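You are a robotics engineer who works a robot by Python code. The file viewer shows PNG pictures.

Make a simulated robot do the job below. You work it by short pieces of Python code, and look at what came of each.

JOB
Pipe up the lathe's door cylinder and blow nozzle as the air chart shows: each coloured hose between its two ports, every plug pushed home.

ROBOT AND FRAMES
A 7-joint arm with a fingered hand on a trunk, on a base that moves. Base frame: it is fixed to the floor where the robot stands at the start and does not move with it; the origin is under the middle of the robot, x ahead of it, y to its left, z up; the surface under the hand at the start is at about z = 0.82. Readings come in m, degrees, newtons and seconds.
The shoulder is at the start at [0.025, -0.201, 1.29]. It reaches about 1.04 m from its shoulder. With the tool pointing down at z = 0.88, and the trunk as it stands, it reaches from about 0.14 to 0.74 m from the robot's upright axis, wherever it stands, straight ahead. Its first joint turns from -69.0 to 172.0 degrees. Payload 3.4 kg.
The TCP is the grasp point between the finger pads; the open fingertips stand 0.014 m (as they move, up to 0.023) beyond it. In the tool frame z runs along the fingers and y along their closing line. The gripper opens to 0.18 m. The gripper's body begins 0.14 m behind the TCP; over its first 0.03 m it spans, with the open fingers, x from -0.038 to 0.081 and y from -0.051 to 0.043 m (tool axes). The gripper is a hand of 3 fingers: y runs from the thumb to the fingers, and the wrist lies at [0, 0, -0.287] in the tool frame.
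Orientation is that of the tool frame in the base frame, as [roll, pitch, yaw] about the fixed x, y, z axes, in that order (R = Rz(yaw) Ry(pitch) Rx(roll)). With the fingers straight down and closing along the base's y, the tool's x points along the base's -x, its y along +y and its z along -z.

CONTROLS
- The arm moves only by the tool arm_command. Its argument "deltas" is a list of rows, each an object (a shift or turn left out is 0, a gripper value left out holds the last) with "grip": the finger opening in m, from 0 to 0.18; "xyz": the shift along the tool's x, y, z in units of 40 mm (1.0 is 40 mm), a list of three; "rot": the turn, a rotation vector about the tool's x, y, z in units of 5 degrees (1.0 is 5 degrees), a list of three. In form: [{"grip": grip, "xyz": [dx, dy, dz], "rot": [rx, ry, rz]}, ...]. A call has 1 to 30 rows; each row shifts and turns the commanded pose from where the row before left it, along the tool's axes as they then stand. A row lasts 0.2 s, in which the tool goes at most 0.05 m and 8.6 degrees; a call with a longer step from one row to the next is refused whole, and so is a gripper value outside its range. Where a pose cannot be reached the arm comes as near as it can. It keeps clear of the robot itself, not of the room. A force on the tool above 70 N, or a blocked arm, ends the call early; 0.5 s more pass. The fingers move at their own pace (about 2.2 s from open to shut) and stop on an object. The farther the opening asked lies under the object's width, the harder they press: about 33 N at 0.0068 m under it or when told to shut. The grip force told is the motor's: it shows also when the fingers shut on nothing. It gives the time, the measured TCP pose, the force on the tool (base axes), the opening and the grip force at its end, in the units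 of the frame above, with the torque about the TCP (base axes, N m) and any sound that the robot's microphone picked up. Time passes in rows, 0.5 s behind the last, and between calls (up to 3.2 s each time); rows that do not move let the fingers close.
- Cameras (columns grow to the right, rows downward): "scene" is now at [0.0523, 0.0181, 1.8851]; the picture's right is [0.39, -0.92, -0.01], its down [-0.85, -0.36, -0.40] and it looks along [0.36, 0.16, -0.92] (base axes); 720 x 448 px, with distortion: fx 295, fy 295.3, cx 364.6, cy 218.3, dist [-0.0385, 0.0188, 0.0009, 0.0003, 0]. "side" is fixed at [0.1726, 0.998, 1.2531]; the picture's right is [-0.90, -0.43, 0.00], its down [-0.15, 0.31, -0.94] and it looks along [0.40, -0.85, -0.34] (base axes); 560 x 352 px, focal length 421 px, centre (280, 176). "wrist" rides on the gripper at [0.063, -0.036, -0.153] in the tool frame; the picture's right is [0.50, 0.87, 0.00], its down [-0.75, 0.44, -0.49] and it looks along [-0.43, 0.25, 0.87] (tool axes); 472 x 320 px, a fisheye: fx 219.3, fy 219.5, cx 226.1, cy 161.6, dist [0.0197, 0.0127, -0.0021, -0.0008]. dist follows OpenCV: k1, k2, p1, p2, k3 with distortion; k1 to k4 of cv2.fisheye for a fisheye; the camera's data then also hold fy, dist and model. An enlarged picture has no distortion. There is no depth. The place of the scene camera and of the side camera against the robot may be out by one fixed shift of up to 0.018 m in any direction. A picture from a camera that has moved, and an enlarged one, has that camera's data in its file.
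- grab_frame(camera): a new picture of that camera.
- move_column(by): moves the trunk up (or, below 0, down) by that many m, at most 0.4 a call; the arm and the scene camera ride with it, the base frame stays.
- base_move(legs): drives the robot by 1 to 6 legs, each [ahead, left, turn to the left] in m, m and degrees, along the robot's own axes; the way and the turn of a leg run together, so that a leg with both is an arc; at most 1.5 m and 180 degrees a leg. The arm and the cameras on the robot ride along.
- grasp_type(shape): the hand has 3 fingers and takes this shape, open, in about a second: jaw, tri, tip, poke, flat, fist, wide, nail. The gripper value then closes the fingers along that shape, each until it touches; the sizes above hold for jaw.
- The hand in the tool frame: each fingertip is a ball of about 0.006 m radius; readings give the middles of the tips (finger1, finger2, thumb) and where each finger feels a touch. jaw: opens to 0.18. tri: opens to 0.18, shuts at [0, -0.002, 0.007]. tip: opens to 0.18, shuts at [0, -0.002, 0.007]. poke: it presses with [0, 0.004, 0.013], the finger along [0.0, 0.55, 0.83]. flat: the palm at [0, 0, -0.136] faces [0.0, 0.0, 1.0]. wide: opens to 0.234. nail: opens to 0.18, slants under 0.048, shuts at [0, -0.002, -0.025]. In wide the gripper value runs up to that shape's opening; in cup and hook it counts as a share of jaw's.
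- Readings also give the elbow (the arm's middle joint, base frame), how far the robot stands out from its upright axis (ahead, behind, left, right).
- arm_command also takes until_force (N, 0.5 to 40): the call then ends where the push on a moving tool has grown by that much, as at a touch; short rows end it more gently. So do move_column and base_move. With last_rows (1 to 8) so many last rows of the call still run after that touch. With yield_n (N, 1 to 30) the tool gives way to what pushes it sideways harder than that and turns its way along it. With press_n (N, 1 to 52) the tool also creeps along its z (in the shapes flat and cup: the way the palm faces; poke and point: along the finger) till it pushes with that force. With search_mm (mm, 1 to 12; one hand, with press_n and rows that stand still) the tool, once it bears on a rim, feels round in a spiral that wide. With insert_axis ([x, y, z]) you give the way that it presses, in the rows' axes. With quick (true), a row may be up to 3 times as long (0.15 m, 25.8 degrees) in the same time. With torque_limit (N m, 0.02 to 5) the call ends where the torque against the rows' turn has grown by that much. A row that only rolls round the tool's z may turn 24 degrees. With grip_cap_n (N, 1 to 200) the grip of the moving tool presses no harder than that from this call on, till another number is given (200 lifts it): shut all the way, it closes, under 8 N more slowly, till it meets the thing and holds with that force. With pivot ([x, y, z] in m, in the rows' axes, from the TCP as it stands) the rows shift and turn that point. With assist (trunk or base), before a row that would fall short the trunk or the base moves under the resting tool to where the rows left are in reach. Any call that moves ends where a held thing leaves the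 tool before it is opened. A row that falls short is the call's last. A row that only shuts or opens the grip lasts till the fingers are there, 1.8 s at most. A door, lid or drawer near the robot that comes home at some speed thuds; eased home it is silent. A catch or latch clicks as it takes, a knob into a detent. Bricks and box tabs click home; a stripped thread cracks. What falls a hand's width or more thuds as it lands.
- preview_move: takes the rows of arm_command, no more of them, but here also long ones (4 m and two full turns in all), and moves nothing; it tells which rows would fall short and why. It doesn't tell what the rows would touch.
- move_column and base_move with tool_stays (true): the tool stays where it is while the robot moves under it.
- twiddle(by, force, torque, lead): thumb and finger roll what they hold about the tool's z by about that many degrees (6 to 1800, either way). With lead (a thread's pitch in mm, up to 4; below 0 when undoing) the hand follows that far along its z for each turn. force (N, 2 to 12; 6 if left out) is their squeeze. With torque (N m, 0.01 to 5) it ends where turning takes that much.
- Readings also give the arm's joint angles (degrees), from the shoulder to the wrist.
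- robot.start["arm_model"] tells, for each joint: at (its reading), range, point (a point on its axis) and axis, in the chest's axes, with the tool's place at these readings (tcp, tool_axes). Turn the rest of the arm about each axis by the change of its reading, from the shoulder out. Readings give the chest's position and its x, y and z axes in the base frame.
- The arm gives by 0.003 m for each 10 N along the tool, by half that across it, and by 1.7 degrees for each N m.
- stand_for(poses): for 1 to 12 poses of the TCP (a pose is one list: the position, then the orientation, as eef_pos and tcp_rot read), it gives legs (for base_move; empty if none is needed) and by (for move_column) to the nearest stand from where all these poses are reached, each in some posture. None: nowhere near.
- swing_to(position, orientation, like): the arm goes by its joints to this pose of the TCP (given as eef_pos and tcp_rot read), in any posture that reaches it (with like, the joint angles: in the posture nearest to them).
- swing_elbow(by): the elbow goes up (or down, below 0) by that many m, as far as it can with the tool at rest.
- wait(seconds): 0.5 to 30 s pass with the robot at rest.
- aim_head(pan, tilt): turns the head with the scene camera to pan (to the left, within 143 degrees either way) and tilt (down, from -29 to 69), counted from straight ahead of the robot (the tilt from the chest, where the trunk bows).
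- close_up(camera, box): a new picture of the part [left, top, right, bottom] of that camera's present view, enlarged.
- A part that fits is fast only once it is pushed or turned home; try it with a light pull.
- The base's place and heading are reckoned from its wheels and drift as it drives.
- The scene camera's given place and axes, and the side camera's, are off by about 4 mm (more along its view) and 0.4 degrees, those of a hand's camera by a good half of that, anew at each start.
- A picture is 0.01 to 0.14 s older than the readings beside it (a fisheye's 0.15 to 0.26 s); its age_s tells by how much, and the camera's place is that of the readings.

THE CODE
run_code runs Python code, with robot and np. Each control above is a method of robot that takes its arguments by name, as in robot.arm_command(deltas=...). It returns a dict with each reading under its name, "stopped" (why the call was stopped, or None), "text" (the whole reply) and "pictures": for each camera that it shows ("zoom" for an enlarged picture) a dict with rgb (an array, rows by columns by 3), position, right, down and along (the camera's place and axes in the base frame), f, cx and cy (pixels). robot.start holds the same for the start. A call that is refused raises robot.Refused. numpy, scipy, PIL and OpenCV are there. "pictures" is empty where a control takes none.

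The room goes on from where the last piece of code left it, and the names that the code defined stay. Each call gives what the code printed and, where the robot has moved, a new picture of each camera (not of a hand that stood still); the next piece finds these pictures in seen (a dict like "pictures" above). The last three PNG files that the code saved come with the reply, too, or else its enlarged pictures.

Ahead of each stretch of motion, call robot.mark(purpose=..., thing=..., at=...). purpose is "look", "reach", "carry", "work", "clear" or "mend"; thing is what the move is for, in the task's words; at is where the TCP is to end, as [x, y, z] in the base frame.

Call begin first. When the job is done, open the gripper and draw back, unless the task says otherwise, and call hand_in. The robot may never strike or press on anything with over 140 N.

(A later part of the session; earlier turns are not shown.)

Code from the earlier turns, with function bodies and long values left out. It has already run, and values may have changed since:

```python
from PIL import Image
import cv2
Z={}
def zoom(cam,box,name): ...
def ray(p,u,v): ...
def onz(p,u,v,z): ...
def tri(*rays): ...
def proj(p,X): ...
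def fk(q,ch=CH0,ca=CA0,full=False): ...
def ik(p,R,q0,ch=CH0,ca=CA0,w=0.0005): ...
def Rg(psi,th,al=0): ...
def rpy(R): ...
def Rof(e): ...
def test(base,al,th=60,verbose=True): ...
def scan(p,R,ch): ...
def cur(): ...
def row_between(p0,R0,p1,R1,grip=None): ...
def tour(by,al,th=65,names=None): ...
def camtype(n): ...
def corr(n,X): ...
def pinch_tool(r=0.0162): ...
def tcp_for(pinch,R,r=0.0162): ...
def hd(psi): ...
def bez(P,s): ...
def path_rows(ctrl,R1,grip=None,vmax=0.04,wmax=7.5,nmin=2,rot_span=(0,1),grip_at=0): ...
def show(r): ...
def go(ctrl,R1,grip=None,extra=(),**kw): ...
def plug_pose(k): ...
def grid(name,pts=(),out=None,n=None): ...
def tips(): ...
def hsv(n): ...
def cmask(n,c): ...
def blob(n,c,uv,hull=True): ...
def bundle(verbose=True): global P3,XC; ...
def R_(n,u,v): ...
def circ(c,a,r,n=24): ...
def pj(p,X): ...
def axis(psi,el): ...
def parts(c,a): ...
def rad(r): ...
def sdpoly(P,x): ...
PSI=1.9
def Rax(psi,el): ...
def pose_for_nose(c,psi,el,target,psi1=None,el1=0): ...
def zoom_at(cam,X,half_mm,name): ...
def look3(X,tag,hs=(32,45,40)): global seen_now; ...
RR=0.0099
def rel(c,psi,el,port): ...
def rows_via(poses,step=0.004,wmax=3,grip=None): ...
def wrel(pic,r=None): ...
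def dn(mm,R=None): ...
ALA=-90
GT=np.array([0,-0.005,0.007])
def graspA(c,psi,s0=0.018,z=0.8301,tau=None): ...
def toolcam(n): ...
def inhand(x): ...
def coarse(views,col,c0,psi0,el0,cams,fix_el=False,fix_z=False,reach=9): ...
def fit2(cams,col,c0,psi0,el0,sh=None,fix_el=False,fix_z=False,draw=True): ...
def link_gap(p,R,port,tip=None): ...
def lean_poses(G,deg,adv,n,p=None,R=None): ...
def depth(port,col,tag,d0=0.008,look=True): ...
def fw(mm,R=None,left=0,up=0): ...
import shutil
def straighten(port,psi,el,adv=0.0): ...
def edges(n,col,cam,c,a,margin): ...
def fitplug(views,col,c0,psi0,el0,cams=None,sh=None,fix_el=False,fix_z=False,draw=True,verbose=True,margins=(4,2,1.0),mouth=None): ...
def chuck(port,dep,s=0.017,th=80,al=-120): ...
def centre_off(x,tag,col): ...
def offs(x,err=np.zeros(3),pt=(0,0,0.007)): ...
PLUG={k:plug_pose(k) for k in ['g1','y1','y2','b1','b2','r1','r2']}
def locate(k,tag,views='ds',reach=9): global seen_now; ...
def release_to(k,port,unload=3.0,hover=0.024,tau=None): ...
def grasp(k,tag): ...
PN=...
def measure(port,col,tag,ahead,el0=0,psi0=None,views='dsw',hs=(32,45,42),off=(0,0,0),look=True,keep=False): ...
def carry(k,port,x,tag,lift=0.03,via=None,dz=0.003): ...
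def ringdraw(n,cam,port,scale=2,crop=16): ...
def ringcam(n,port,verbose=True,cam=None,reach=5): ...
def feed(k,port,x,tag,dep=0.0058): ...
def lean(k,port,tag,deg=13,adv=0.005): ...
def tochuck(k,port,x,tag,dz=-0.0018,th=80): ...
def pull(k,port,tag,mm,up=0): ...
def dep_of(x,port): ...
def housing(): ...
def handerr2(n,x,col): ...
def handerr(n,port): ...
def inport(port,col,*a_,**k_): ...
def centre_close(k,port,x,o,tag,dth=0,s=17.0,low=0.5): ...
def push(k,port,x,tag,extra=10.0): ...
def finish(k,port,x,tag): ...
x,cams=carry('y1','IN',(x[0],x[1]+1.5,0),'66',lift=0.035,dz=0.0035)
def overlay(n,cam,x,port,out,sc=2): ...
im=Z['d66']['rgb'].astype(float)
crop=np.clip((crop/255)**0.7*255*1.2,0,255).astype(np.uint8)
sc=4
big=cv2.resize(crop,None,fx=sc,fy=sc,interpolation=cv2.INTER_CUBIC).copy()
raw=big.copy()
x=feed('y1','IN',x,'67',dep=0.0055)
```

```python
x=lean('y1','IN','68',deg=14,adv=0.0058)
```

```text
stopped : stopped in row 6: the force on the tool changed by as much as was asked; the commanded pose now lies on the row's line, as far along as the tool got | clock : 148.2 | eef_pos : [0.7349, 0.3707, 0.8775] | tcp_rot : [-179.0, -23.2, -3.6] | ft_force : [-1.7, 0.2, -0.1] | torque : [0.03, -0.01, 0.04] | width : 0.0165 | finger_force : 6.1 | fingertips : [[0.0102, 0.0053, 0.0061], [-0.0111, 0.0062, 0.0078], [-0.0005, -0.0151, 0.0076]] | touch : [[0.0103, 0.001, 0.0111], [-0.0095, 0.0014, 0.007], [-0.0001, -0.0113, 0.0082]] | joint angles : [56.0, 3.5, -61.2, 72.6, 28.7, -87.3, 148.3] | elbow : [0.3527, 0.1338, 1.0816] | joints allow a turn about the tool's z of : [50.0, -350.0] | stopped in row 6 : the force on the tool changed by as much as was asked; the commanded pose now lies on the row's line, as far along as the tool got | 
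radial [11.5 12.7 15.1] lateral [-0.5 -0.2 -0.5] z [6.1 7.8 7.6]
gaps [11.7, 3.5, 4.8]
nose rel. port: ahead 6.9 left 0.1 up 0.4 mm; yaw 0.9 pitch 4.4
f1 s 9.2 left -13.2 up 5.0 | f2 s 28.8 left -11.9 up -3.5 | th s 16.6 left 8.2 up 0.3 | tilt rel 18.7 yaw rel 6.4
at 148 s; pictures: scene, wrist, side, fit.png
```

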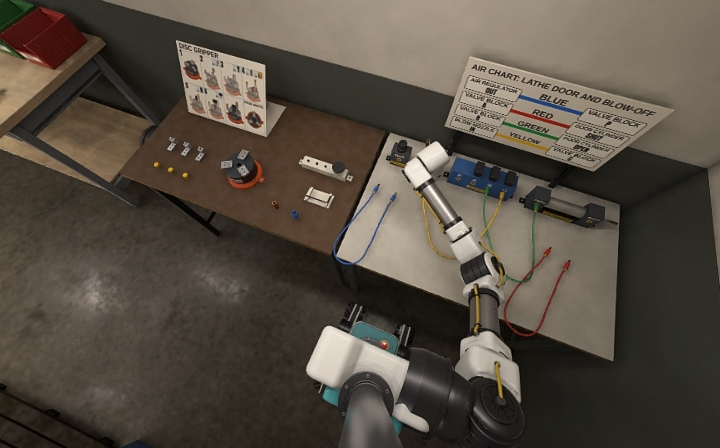

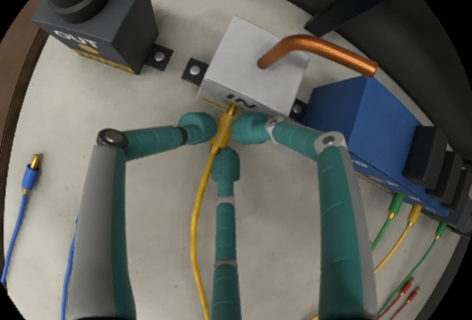

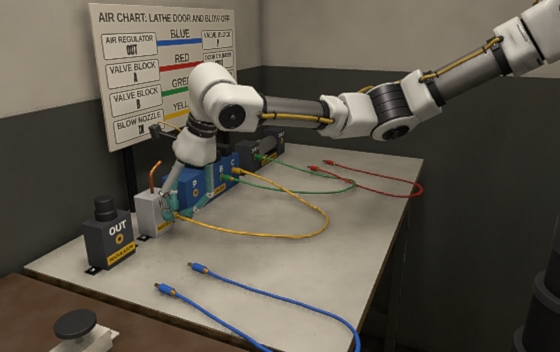

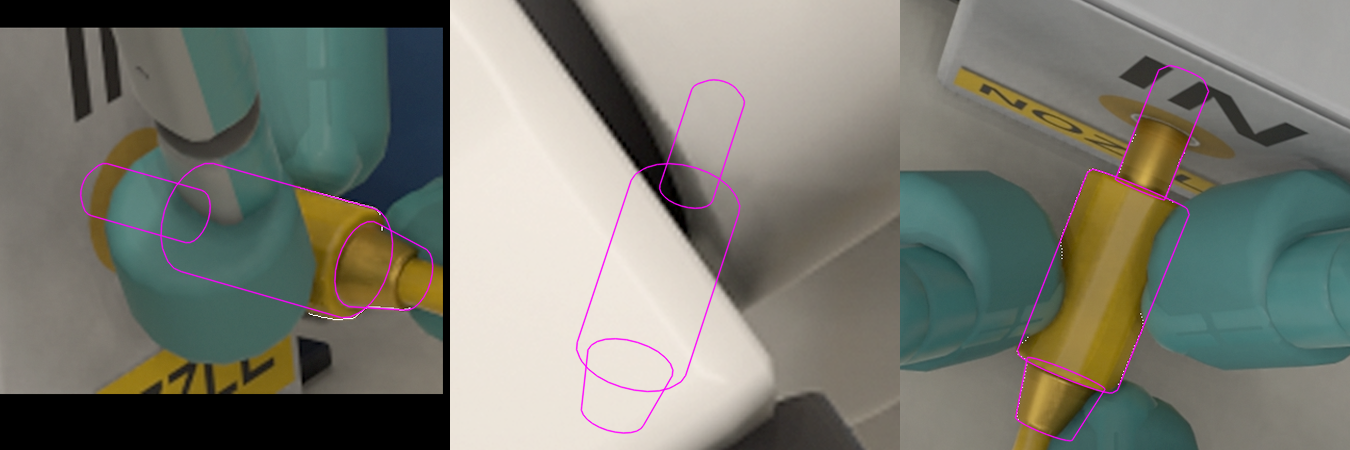

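```python
p,R=cur()
robot.mark(purpose='work',thing='yellow hose plug into '+PN['IN'],at=[float(v) for v in p+0.0025*hd(PSI)+[0,0,0.001]])
r=robot.arm_command(deltas=[fw(0.6,up=1.2),fw(1.1,up=0.2),fw(1.1),{'xyz':[0,0,0]},{'xyz':[0,0,0]}],until_force=5);show(r);print(rad(r))
p,R=cur();print('gaps',link_gap(p,R,'IN'))
x=inport('IN','y','69',0.0085,2)
goal,R1=chuck('IN',0.009,th=78)
print(robot.preview_move(deltas=path_rows([goal],R1,0.032,vmax=0.003,wmax=8.3))['text'])
```

```text
stopped : None | clock : 149.3 | eef_pos : [0.7352, 0.3722, 0.8788] | tcp_rot : [-179.1, -23.0, -3.6] | ft_force : [-4.1, -0.2, 0.9] | mean force : [-3.74, -0.59, 0.4] | torque : [-0.02, 0.02, 0.01] | width : 0.0165 | finger_force : 5.8 | fingertips : [[0.0089, 0.0056, 0.006], [-0.0111, 0.0062, 0.0078], [-0.0005, -0.0151, 0.0076]] | touch : [[0.0107, 0.0018, 0.0118], [-0.0098, 0.0021, 0.0068], [0.0005, -0.0117, 0.0078]] | joint angles : [56.2, 3.4, -61.2, 72.2, 28.9, -87.3, 148.1] | elbow : [0.35, 0.1323, 1.0802] | joints allow a turn about the tool's z of : [50.0, -350.0] | 
radial [10.5 12.7 15.1] lateral [ 0.4 -0.2 -0.5] z [6.  7.8 7.6]
gaps [12.6, 4.3, 5.6]
nose rel. port: ahead 7.1 left 0.1 up 0.4 mm; yaw 1.0 pitch 4.2
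f1 s 10.2 left -11.9 up 5.8 | f2 s 28.5 left -10.4 up -2.4 | th s 16.3 left 9.7 up 1.4 | tilt rel 18.8 yaw rel 6.6
every row is in reach
fingertips at the last pose, as now bent (base frame): [[0.744, 0.377, 0.882], [0.742, 0.366, 0.865], [0.741, 0.39, 0.865]]
at 149 s; pictures: scene, wrist, side, fit.png
```

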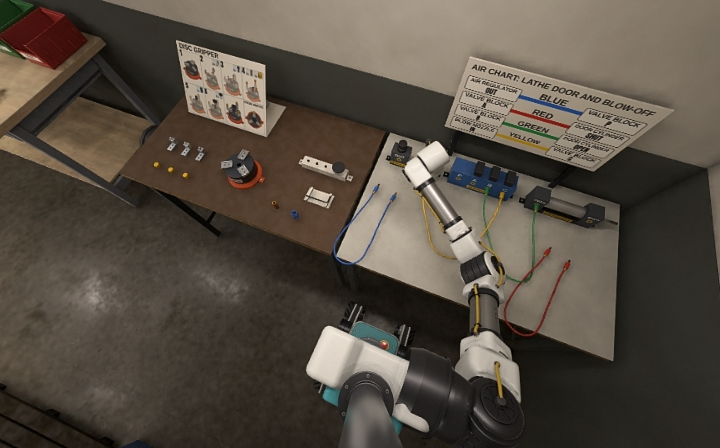

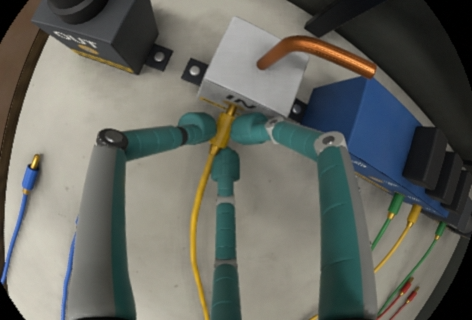

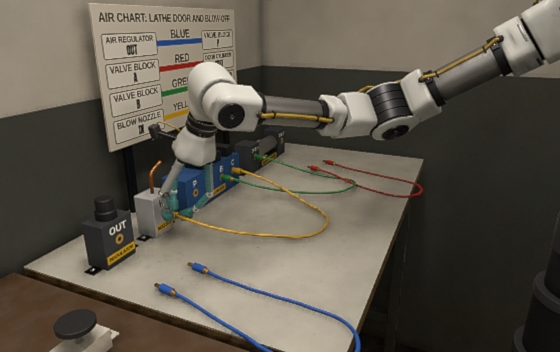

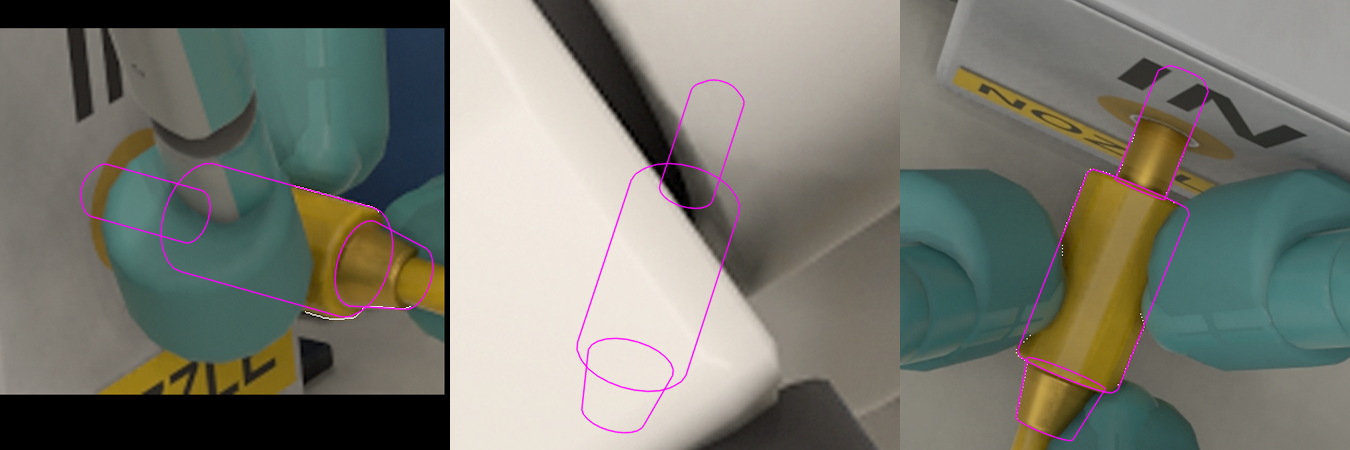

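```python
x,o=tochuck('y1','IN',x,'70',dz=-0.0033,th=78);housing()
```

```text
every row is in reach
stopped : None | clock : 152.4 | eef_pos : [0.7311, 0.3768, 0.8687] | tcp_rot : [113.3, -58.0, 71.9] | ft_force : [-0.2, 0.0, 0.2] | torque : [-0.02, 0.04, 0.0] | width : 0.033 | finger_force : 0.1 | fingertips : [[0.0193, 0.0115, 0.0065], [-0.0208, 0.0116, 0.0069], [-0.001, -0.0222, 0.0072]] | joint angles : [36.6, 13.1, -76.3, 73.8, -46.0, -57.6, 160.4] | elbow : [0.2571, 0.0721, 0.9848] | joints allow a turn about the tool's z of : [30.0, -360.0] | 
radial [22.5 23.8 22.2] lateral [ 0.3 -0.4 -1. ] z [6.5 6.9 7.2]
nose rel. port: ahead 7.6 left 0.3 up 0.3 mm; yaw 2.1 pitch 4.1
f1 s 12.6 left -0.5 up 18.7 | f2 s 22.6 left -20.3 up -14.7 | th s 20.8 left 18.8 up -14.6 | tilt rel 73.7 yaw rel -22.7
hand err [1.2347 0.7233 1.7227] centre s,left,up [16.9456  0.6054 -1.389 ]
wrist z 0.929, housing lowest >= 0.839
at 152 s; pictures: scene, wrist, side, fit.png
```

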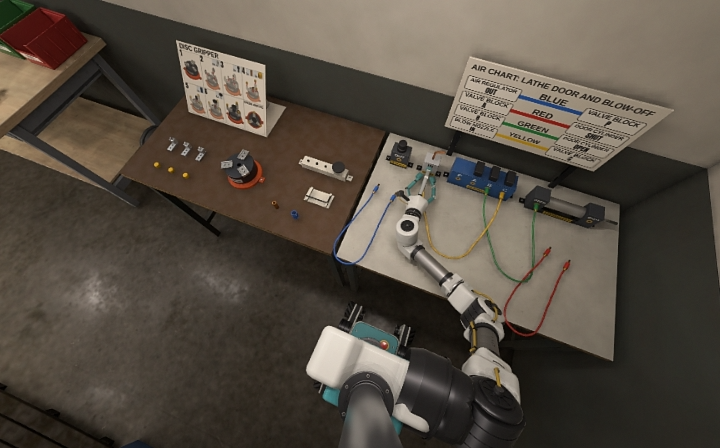

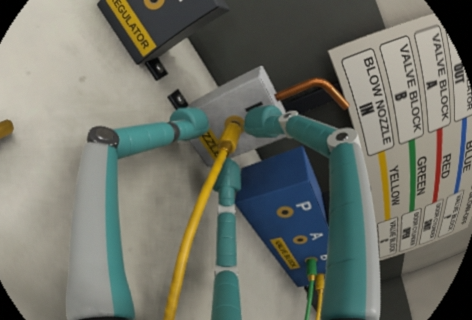

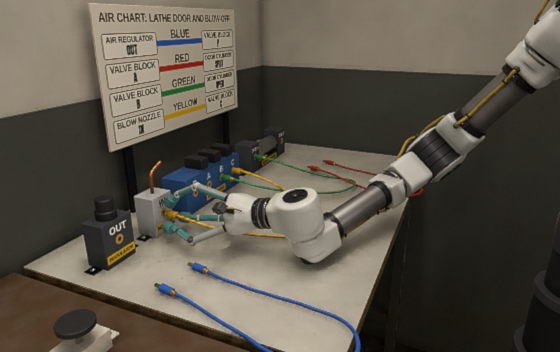

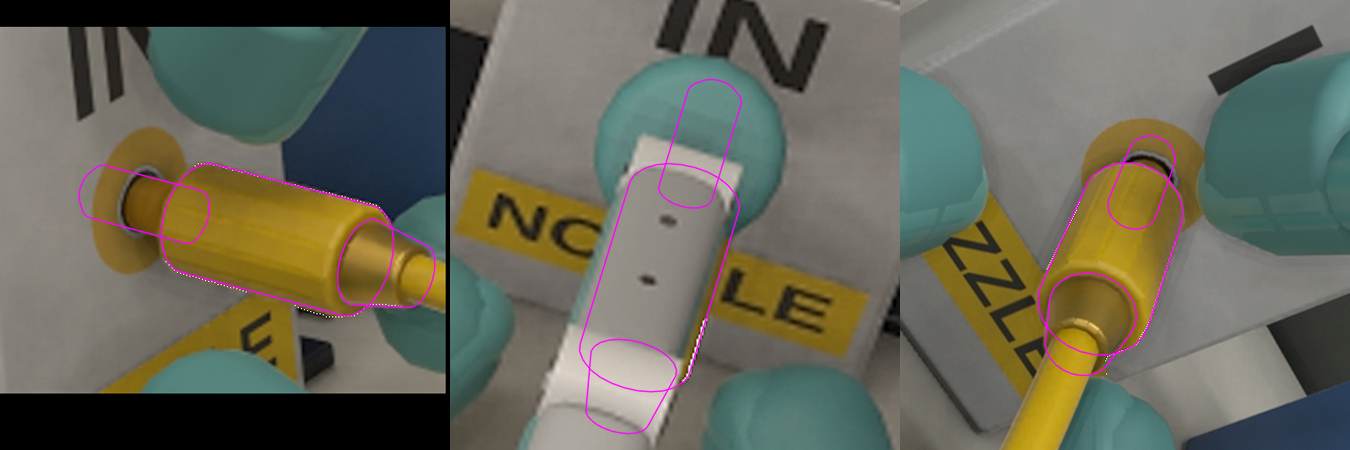

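```python
x=centre_close('y1','IN',x,o,'71')
```

```text
stopped : None | clock : 154.2 | eef_pos : [0.732, 0.3776, 0.8718] | tcp_rot : [113.2, -58.1, 72.0] | ft_force : [0.9, 1.3, 0.8] | mean force : [0.7, 0.57, 0.34] | torque : [0.02, -0.08, 0.01] | width : 0.0124 | finger_force : 22.3 | fingertips : [[0.0078, 0.0056, 0.0064], [-0.0121, 0.0076, 0.0072], [0.0004, -0.0067, 0.0056]] | touch : [[0.0045, 0.0038, 0.0069], [-0.0097, 0.0061, 0.0064], [-0.0004, -0.0038, 0.0054]] | joint angles : [36.7, 13.1, -76.2, 74.0, -45.9, -57.6, 160.2] | elbow : [0.2534, 0.0714, 0.9846] | joints allow a turn about the tool's z of : [30.0, -360.0] | 
radial [ 9.6 14.3  6.7] lateral [0.9 0.5 0.4] z [6.4 7.2 5.6]
nose rel. port: ahead 7.5 left 0.6 up -0.1 mm; yaw 4.6 pitch 1.3
f1 s 15.4 left 0.7 up 8.1 | f2 s 19.3 left -10.7 up -7.9 | th s 18.5 left 8.0 up -3.9 | tilt rel 76.0 yaw rel -11.1
at 154 s; pictures: scene, wrist, side, fit.png
```

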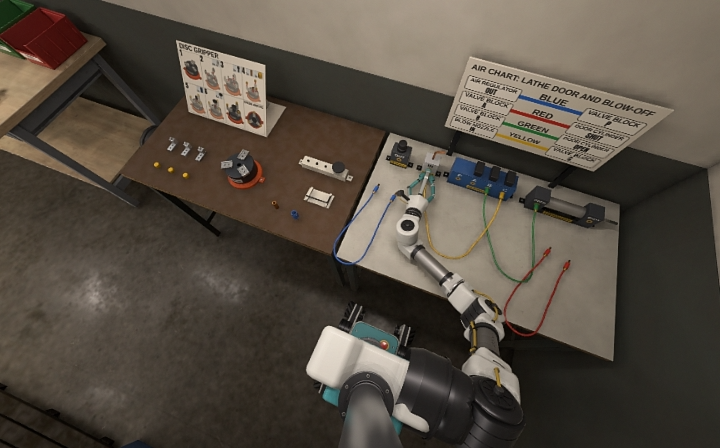

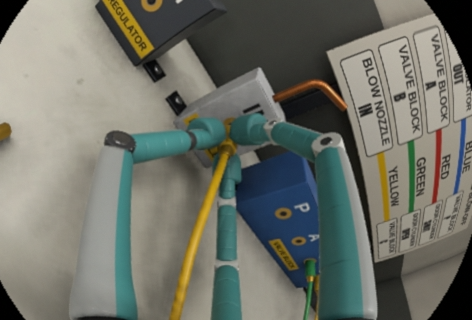

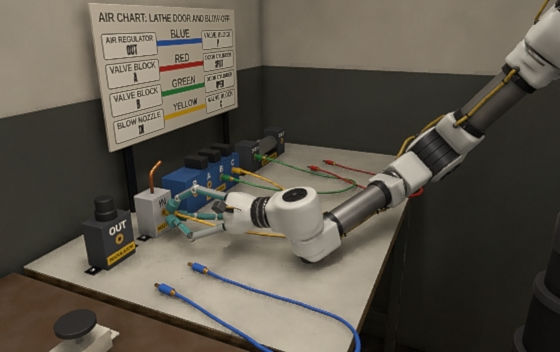

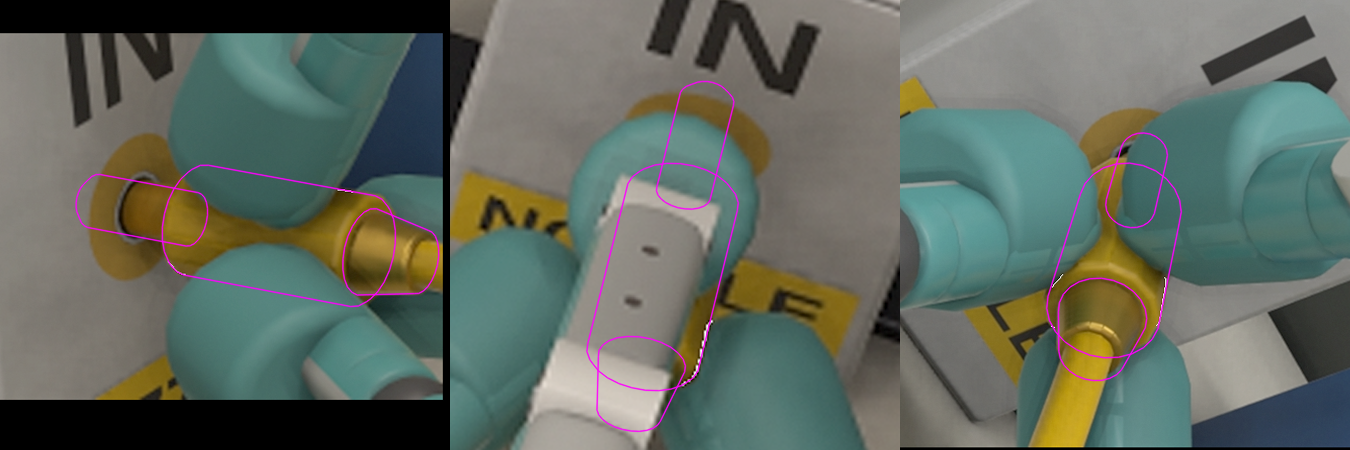

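```python
x=finish('y1','IN',x,'72')
```

```text
stopped : None | clock : 156.9 | eef_pos : [0.7423, 0.38, 0.8723] | tcp_rot : [113.3, -58.1, 72.0] | ft_force : [-15.1, 0.4, 4.3] | mean force : [-17.04, -0.2, 4.83] | torque : [-0.05, -0.04, -0.08] | width : 0.0138 | finger_force : 21.7 | fingertips : [[0.0068, 0.0058, 0.0048], [-0.0132, 0.0062, 0.0057], [0.0004, -0.0067, 0.0056]] | touch : [[0.0042, 0.0046, 0.0058], [-0.0107, 0.0058, 0.0054], [-0.001, -0.0039, 0.0044]] | joint angles : [37.5, 11.9, -75.7, 71.2, -45.8, -56.0, 160.7] | elbow : [0.26, 0.0798, 0.9875] | joints allow a turn about the tool's z of : [30.0, -360.0] | heard : snap | 
radial [ 8.8 14.5  6.7] lateral [ 1.6 -1.2  0.4] z [4.8 5.7 5.6]
nose rel. port: ahead 15.4 left -0.0 up 0.5 mm; yaw 0.5 pitch 2.7
f1 s 14.5 left 0.5 up 8.3 | f2 s 18.0 left -9.8 up -8.5 | th s 16.7 left 8.1 up -3.2 | tilt rel 75.3 yaw rel -28.7
stopped : None | clock : 158.3 | eef_pos : [0.7421, 0.3782, 0.8721] | tcp_rot : [113.1, -58.2, 72.1] | ft_force : [8.4, 3.5, 2.1] | mean force : [6.49, 3.27, 2.55] | torque : [0.05, -0.04, 0.02] | width : 0.0135 | finger_force : 22.2 | fingertips : [[0.0069, 0.0054, 0.0053], [-0.0126, 0.0059, 0.0073], [0.0004, -0.0067, 0.0056]] | touch : [[0.0043, 0.0048, 0.0052], [-0.0103, 0.0053, 0.0068], [-0.0009, -0.0044, 0.0049]] | joint angles : [37.0, 12.4, -75.4, 72.5, -46.2, -56.4, 160.4] | elbow : [0.2604, 0.0755, 0.9841] | joints allow a turn about the tool's z of : [30.0, -360.0] | 
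radial [ 8.7 13.9  6.7] lateral [ 1.2 -1.2  0.4] z [5.3 7.3 5.6]
nose rel. port: ahead 16.1 left 0.5 up 0.4 mm; yaw 2.2 pitch 2.3
f1 s 15.1 left -0.5 up 7.9 | f2 s 17.6 left -10.6 up -8.8 | th s 17.4 left 6.8 up -3.5 | tilt rel 75.7 yaw rel -21.5
at 158 s; pictures: scene, wrist, side, fit0.png, fit.png
```

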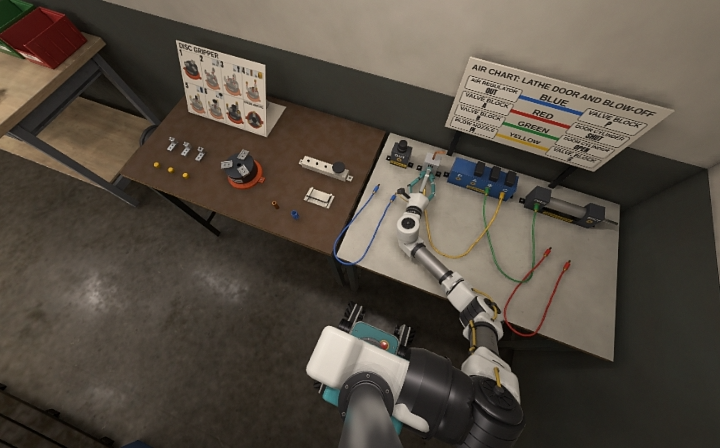

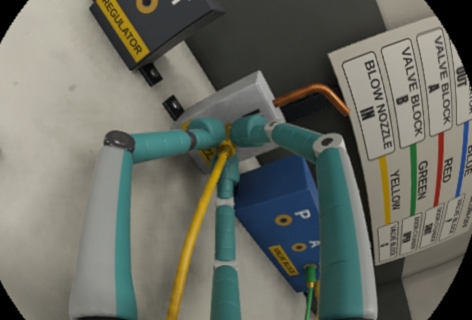

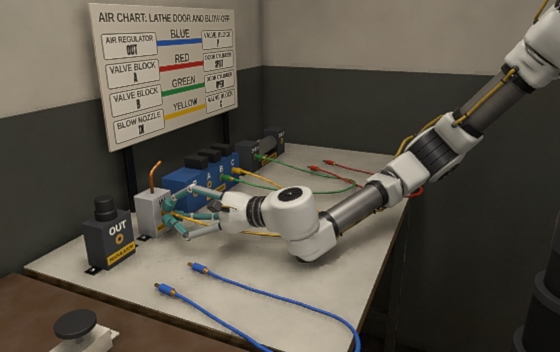

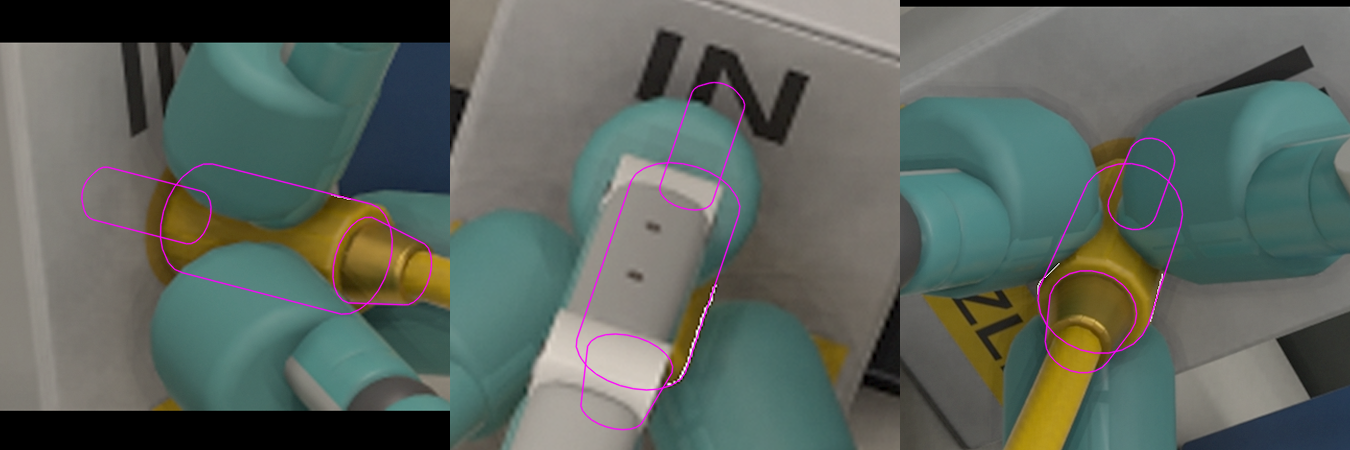

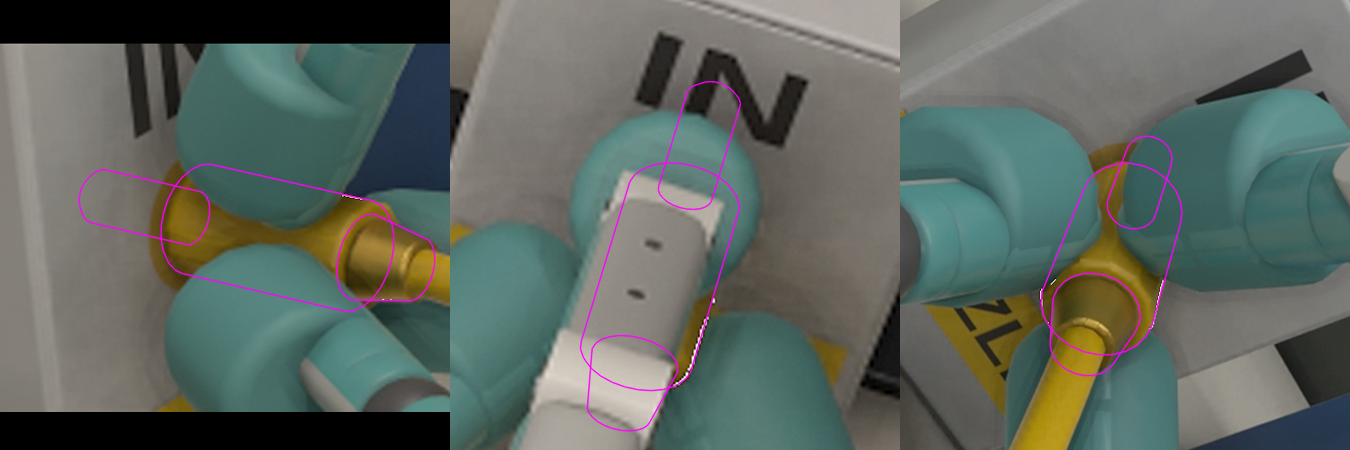

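```python
xb2=locate('b2','73');shutil.copy('fit.png','fit0.png');xb1=locate('b1','74')
def seq_preview(poses,step=0.25):
    p,R=cur();rows=[]
    for q,Q in poses:
        rows.append(row_between(p,R,q,Q,None));p,R=q,Q
    return robot.preview_move(deltas=rows)
def upright_at(port,dep,th=12):
    R=Rg(PSI-5.5,th,ALA);G=P3[port]+(dep-0.0158-0.018)*hd(PSI);return G-R@GT,R
gb=graspA(*PLUG['b1']);hov=(gb[0]+[0,0,0.06],gb[1])
seq=[hov,gb,upright_at('OUT',-0.008),upright_at('OUT',0.005),upright_at('OUT',0.008,26),chuck('OUT',0.008,th=78),chuck('OUT',0.025,th=78)]
for n in range(2,len(seq)+1):
    r=seq_preview(seq[:n]);print(n,r['text'][:400].replace('\n',' | '))
print([k for k in r])
```

```text
plug [0.6044 0.4729 0.8298] psi -7.4 el 0.0 shifts [ 0.1  0.3  0.5 -0.4] n [291, 272] cost 14.5
plug [0.6147 0.5522 0.8298] psi -7.5 el 0.0 shifts [ 0.1  0.3  0.6 -0.7] n [294, 272] cost 15.8
2 every row is in reach | fingertips at the last pose, as now bent (base frame): [[0.611, 0.541, 0.831], [0.592, 0.543, 0.825], [0.606, 0.554, 0.83]]
3 every row is in reach | fingertips at the last pose, as now bent (base frame): [[0.72, 0.496, 0.874], [0.701, 0.496, 0.868], [0.714, 0.508, 0.872]]
4 every row is in reach | fingertips at the last pose, as now bent (base frame): [[0.733, 0.496, 0.874], [0.714, 0.496, 0.868], [0.727, 0.509, 0.872]]
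5 every row is in reach | fingertips at the last pose, as now bent (base frame): [[0.735, 0.496, 0.875], [0.718, 0.497, 0.865], [0.73, 0.509, 0.872]]
6 every row is in reach | fingertips at the last pose, as now bent (base frame): [[0.732, 0.506, 0.879], [0.73, 0.495, 0.862], [0.729, 0.513, 0.867]]
7 every row is in reach | fingertips at the last pose, as now bent (base frame): [[0.749, 0.507, 0.879], [0.747, 0.496, 0.862], [0.746, 0.513, 0.867]]
['stopped', 'text', 'every row is in reach', 'fingertips at the last pose, as now bent (base frame)', 'pictures']
at 158 s; pictures: scene, wrist, side, fit0.png, fit.png
```

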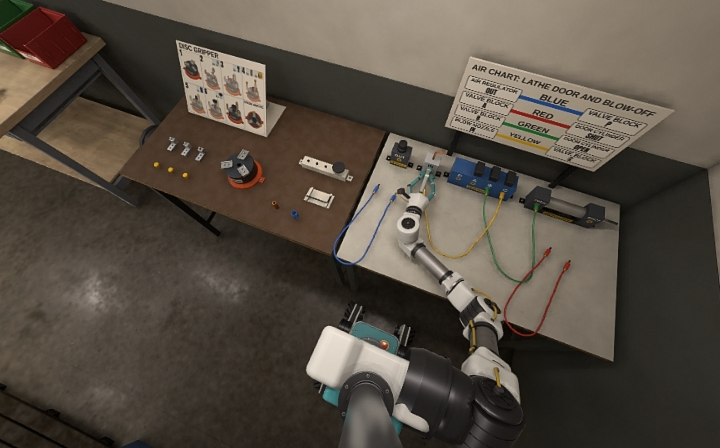

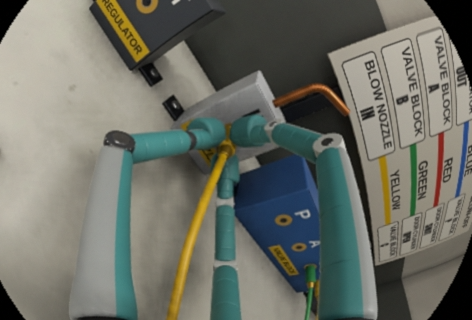

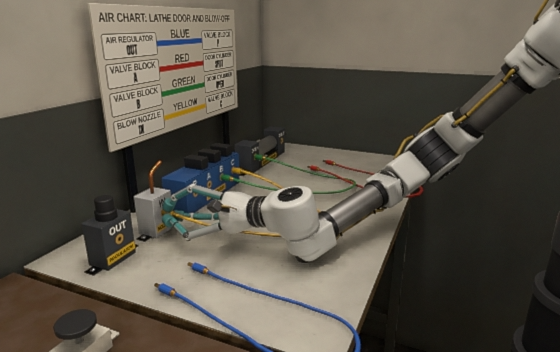

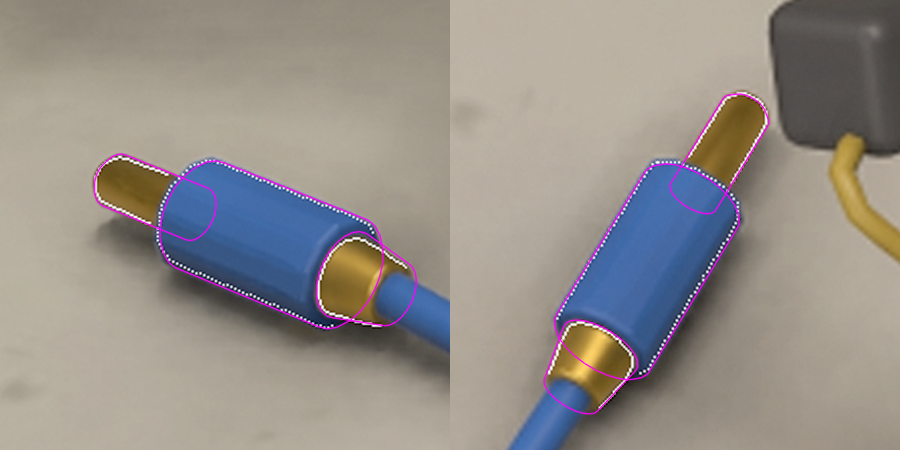

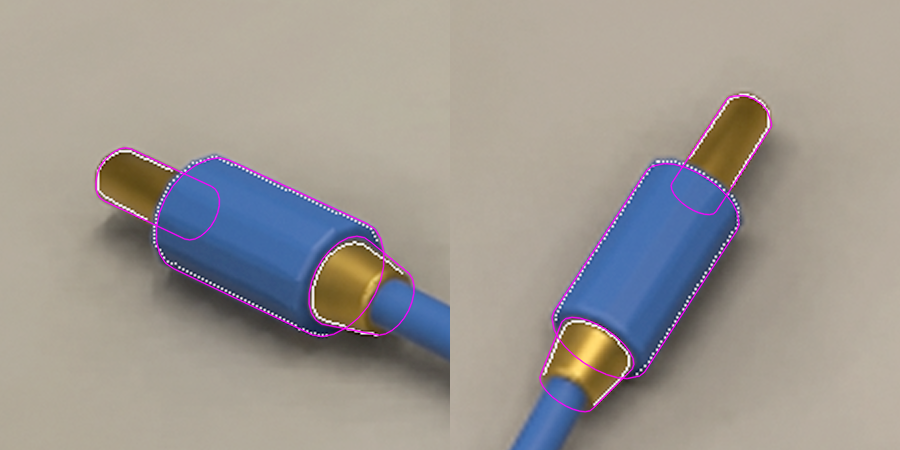

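```python
release_to('b1','IN',unload=2.5)
x=locate('b1','75',views='w');inhand(x)
```

```text
every row is in reach
stopped : None | clock : 162.6 | eef_pos : [0.6085, 0.5499, 0.8595] | tcp_rot : [179.8, -12.0, -8.1] | ft_force : [0.8, -0.4, -0.5] | torque : [-0.02, 0.02, -0.01] | width : 0.0337 | finger_force : 0.0 | fingertips : [[0.0202, 0.0114, 0.0067], [-0.0204, 0.0101, 0.0063], [0.0006, -0.0229, 0.007]] | joint angles : [50.2, -22.0, -54.8, 58.6, 17.9, -98.6, 155.8] | elbow : [0.2994, 0.2965, 1.0761] | joints allow a turn about the tool's z of : [10.0, -350.0] | 
  rows 15 err mm [ 0.9  1.9 -1.4] rot err [-0.19  0.03 -0.63]
radial [23.2 22.7 22.9] lateral [-0.2 -1.5  0.6] z [6.7 6.3 7. ]
plug [0.6178 0.5509 0.8298] psi -7.9 el -0.0 shifts [-0. -0.] n [234] cost 3.7
f1 s 1.0 left -13.8 up 27.4 | f2 s 40.8 left -12.3 up 19.3 | th s 19.9 left 20.6 up 22.9 | tilt rel 12.0 yaw rel 0.2
at 163 s; pictures: scene, wrist, side, fit.png
```

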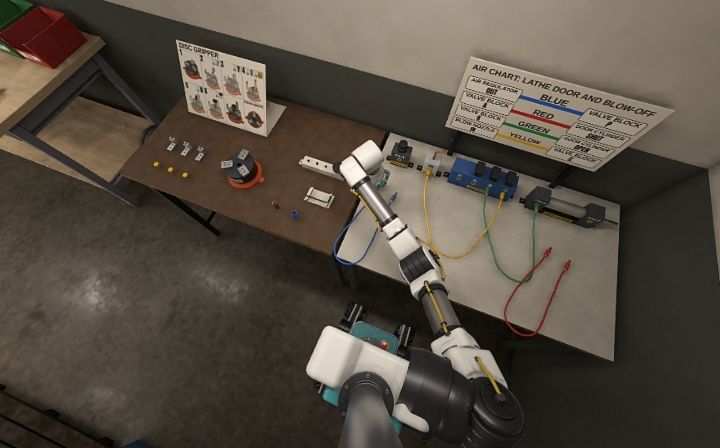

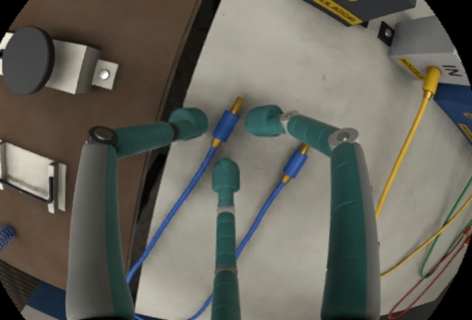

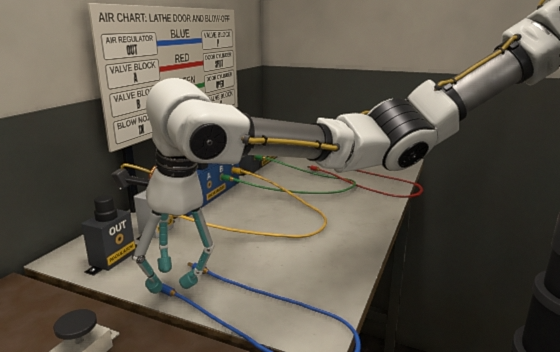

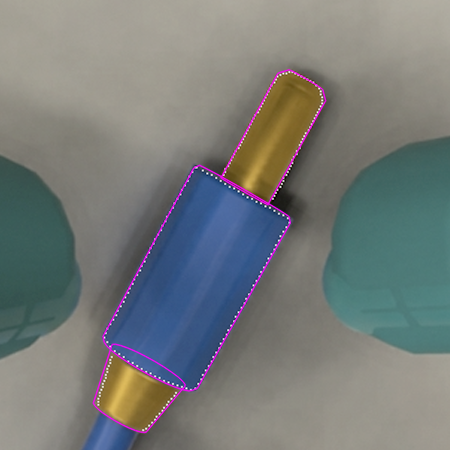

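```python
gb=graspA(*PLUG['b1'])
r=seq_preview([(gb[0]+[0,0,0.009],gb[1]),(gb[0]-[0,0,0.004],gb[1])]);print(r['text'][:200])
if 'every row' in r['text']: x=grasp('b1','76')
```

```text
every row is in reach
fingertips at the last pose, as now bent (base frame): [[0.63, 0.531, 0.831], [0.592, 0.537, 0.823], [0.616, 0.568, 0.827]]
stopped : stopped in row 10: the force on the tool changed by as much as was asked; the commanded pose now lies on the row's line, as far along as the tool got | clock : 165.2 | eef_pos : [0.6102, 0.547, 0.8371] | tcp_rot : [179.8, -11.8, -7.6] | ft_force : [0.9, -0.3, 0.7] | torque : [-0.02, 0.0, 0.03] | width : 0.0288 | finger_force : 0.0 | fingertips : [[0.0176, 0.0099, 0.007], [-0.0178, 0.0099, 0.0067], [-0.0001, -0.0204, 0.0078]] | touch : [None, [-0.0187, 0.0076, 0.014], None] | joint angles : [49.2, -21.8, -55.1, 56.4, 17.6, -95.8, 154.8] | elbow : [0.2992, 0.2963, 1.0722] | joints allow a turn about the tool's z of : [20.0, -350.0] | stopped in row 10 : the force on the tool changed by as much as was asked; the commanded pose now lies on the row's line, as far along as the tool got | 
radial [20.2 20.4 20.4] lateral [-0.2 -0.3 -0.1] z [7.  6.7 7.8]
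stopped : None | clock : 167.8 | eef_pos : [0.6096, 0.5478, 0.8354] | tcp_rot : [179.9, -11.9, -7.5] | ft_force : [-0.8, 0.1, 3.9] | mean force : [-0.34, 0.29, 3.16] | torque : [0.05, -0.01, 0.0] | width : 0.017 | finger_force : 6.2 | fingertips : [[0.0085, 0.0075, 0.0057], [-0.0109, 0.0052, 0.0058], [0.0001, -0.0146, 0.0077]] | touch : [[0.0074, 0.0028, 0.0074], [-0.0081, 0.0024, 0.007], [0.0, -0.0107, 0.0077]] | joint angles : [49.1, -21.8, -55.2, 56.3, 17.4, -95.4, 154.8] | elbow : [0.297, 0.2972, 1.0705] | joints allow a turn about the tool's z of : [20.0, -350.0] | 
radial [11.1 12.  14.6] lateral [ 2.2 -0.9  0.1] z [5.7 5.8 7.7]
plug [0.6181 0.5516 0.8298] psi -3.9 el -0.0 shifts [-0. -0.] n [282] cost 7.1
f1 s 12.2 left -12.5 up 1.8 | f2 s 31.0 left -9.0 up -2.3 | th s 18.6 left 10.1 up -1.9 | tilt rel 11.9 yaw rel 3.7
at 168 s; pictures: scene, wrist, side, fit.png
```

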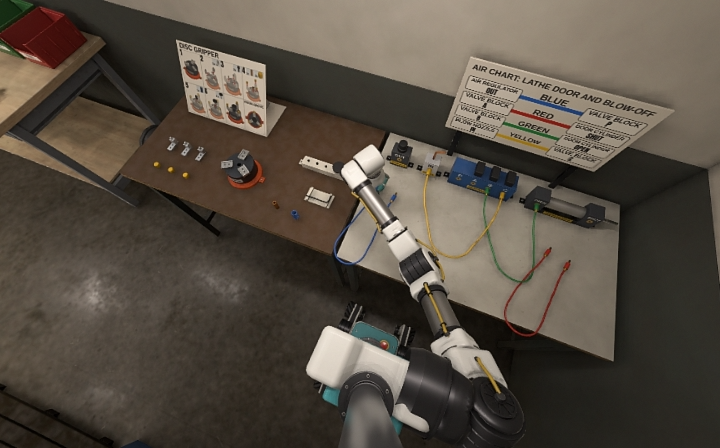

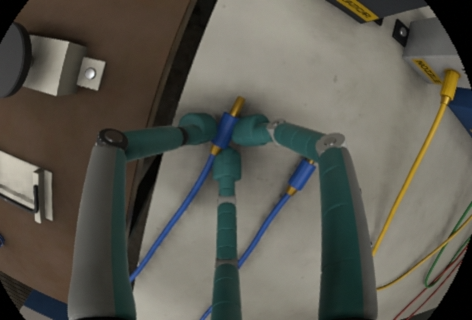

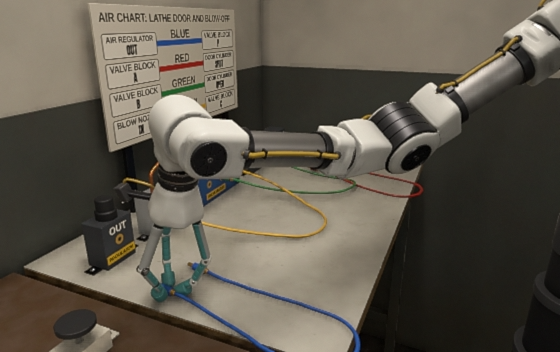

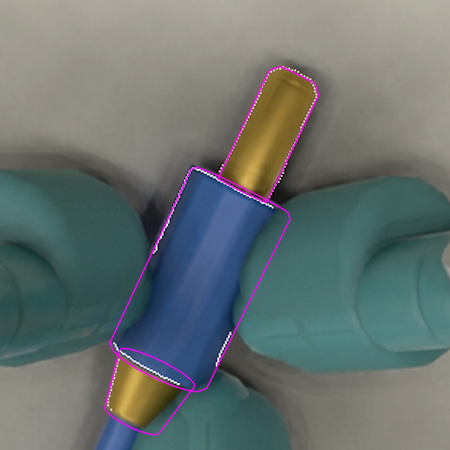

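```python
x,cams=carry('b1','OUT',(x[0],x[1]+1.5,0),'77',lift=0.03,dz=0.003)
if x is not None:
    overlay('w77',cams['w77'],x,'OUT','ow.png');overlay('d77',cams['d77'],x,'OUT','od.png')
```

```text
every row is in reach
stopped : None | clock : 171.1 | eef_pos : [0.7148, 0.5012, 0.8802] | tcp_rot : [179.9, -12.4, -3.1] | ft_force : [-0.1, -0.5, -0.9] | torque : [-0.01, -0.05, 0.02] | width : 0.015 | finger_force : 3.8 | fingertips : [[0.0092, 0.0067, 0.0077], [-0.01, 0.0055, 0.0076], [0.0001, -0.0146, 0.0077]] | touch : [[0.009, 0.0021, 0.009], [-0.0082, 0.0024, 0.0075], [-0.0003, -0.0106, 0.0078]] | joint angles : [66.2, -22.5, -55.0, 33.8, 30.8, -84.7, 141.3] | elbow : [0.3471, 0.2981, 1.1631] | joints allow a turn about the tool's z of : [30.0, -320.0] | 
  rows 10 err mm [-0.1 -1.8 -0.8] rot err [-0.03 -0.5   0.09]
radial [11.3 11.4 14.6] lateral [ 1.2 -0.2  0.1] z [7.7 7.6 7.7]
d77 ring shift mm [0.25 0.72] score 0.61
s77 no ring
w77 ring shift mm [ 1.51 -0.68] score 0.57
plug [0.7221 0.5058 0.8729] psi -0.3 el -2.5 shifts [ 0.  -0.  -0.  -0.  -0.6 -0.5] n [170, 0, 287] cost 9.0
nose rel. port: ahead -9.2 left -2.7 up -0.8 mm; yaw -2.2 pitch -2.5
f1 s 10.0 left -11.9 up 1.9 | f2 s 28.5 left -9.7 up -2.9 | th s 17.7 left 9.8 up -0.4 | tilt rel 14.9 yaw rel 3.0
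at 171 s; pictures: scene, wrist, side, fit.png, ow.png, od.png
```

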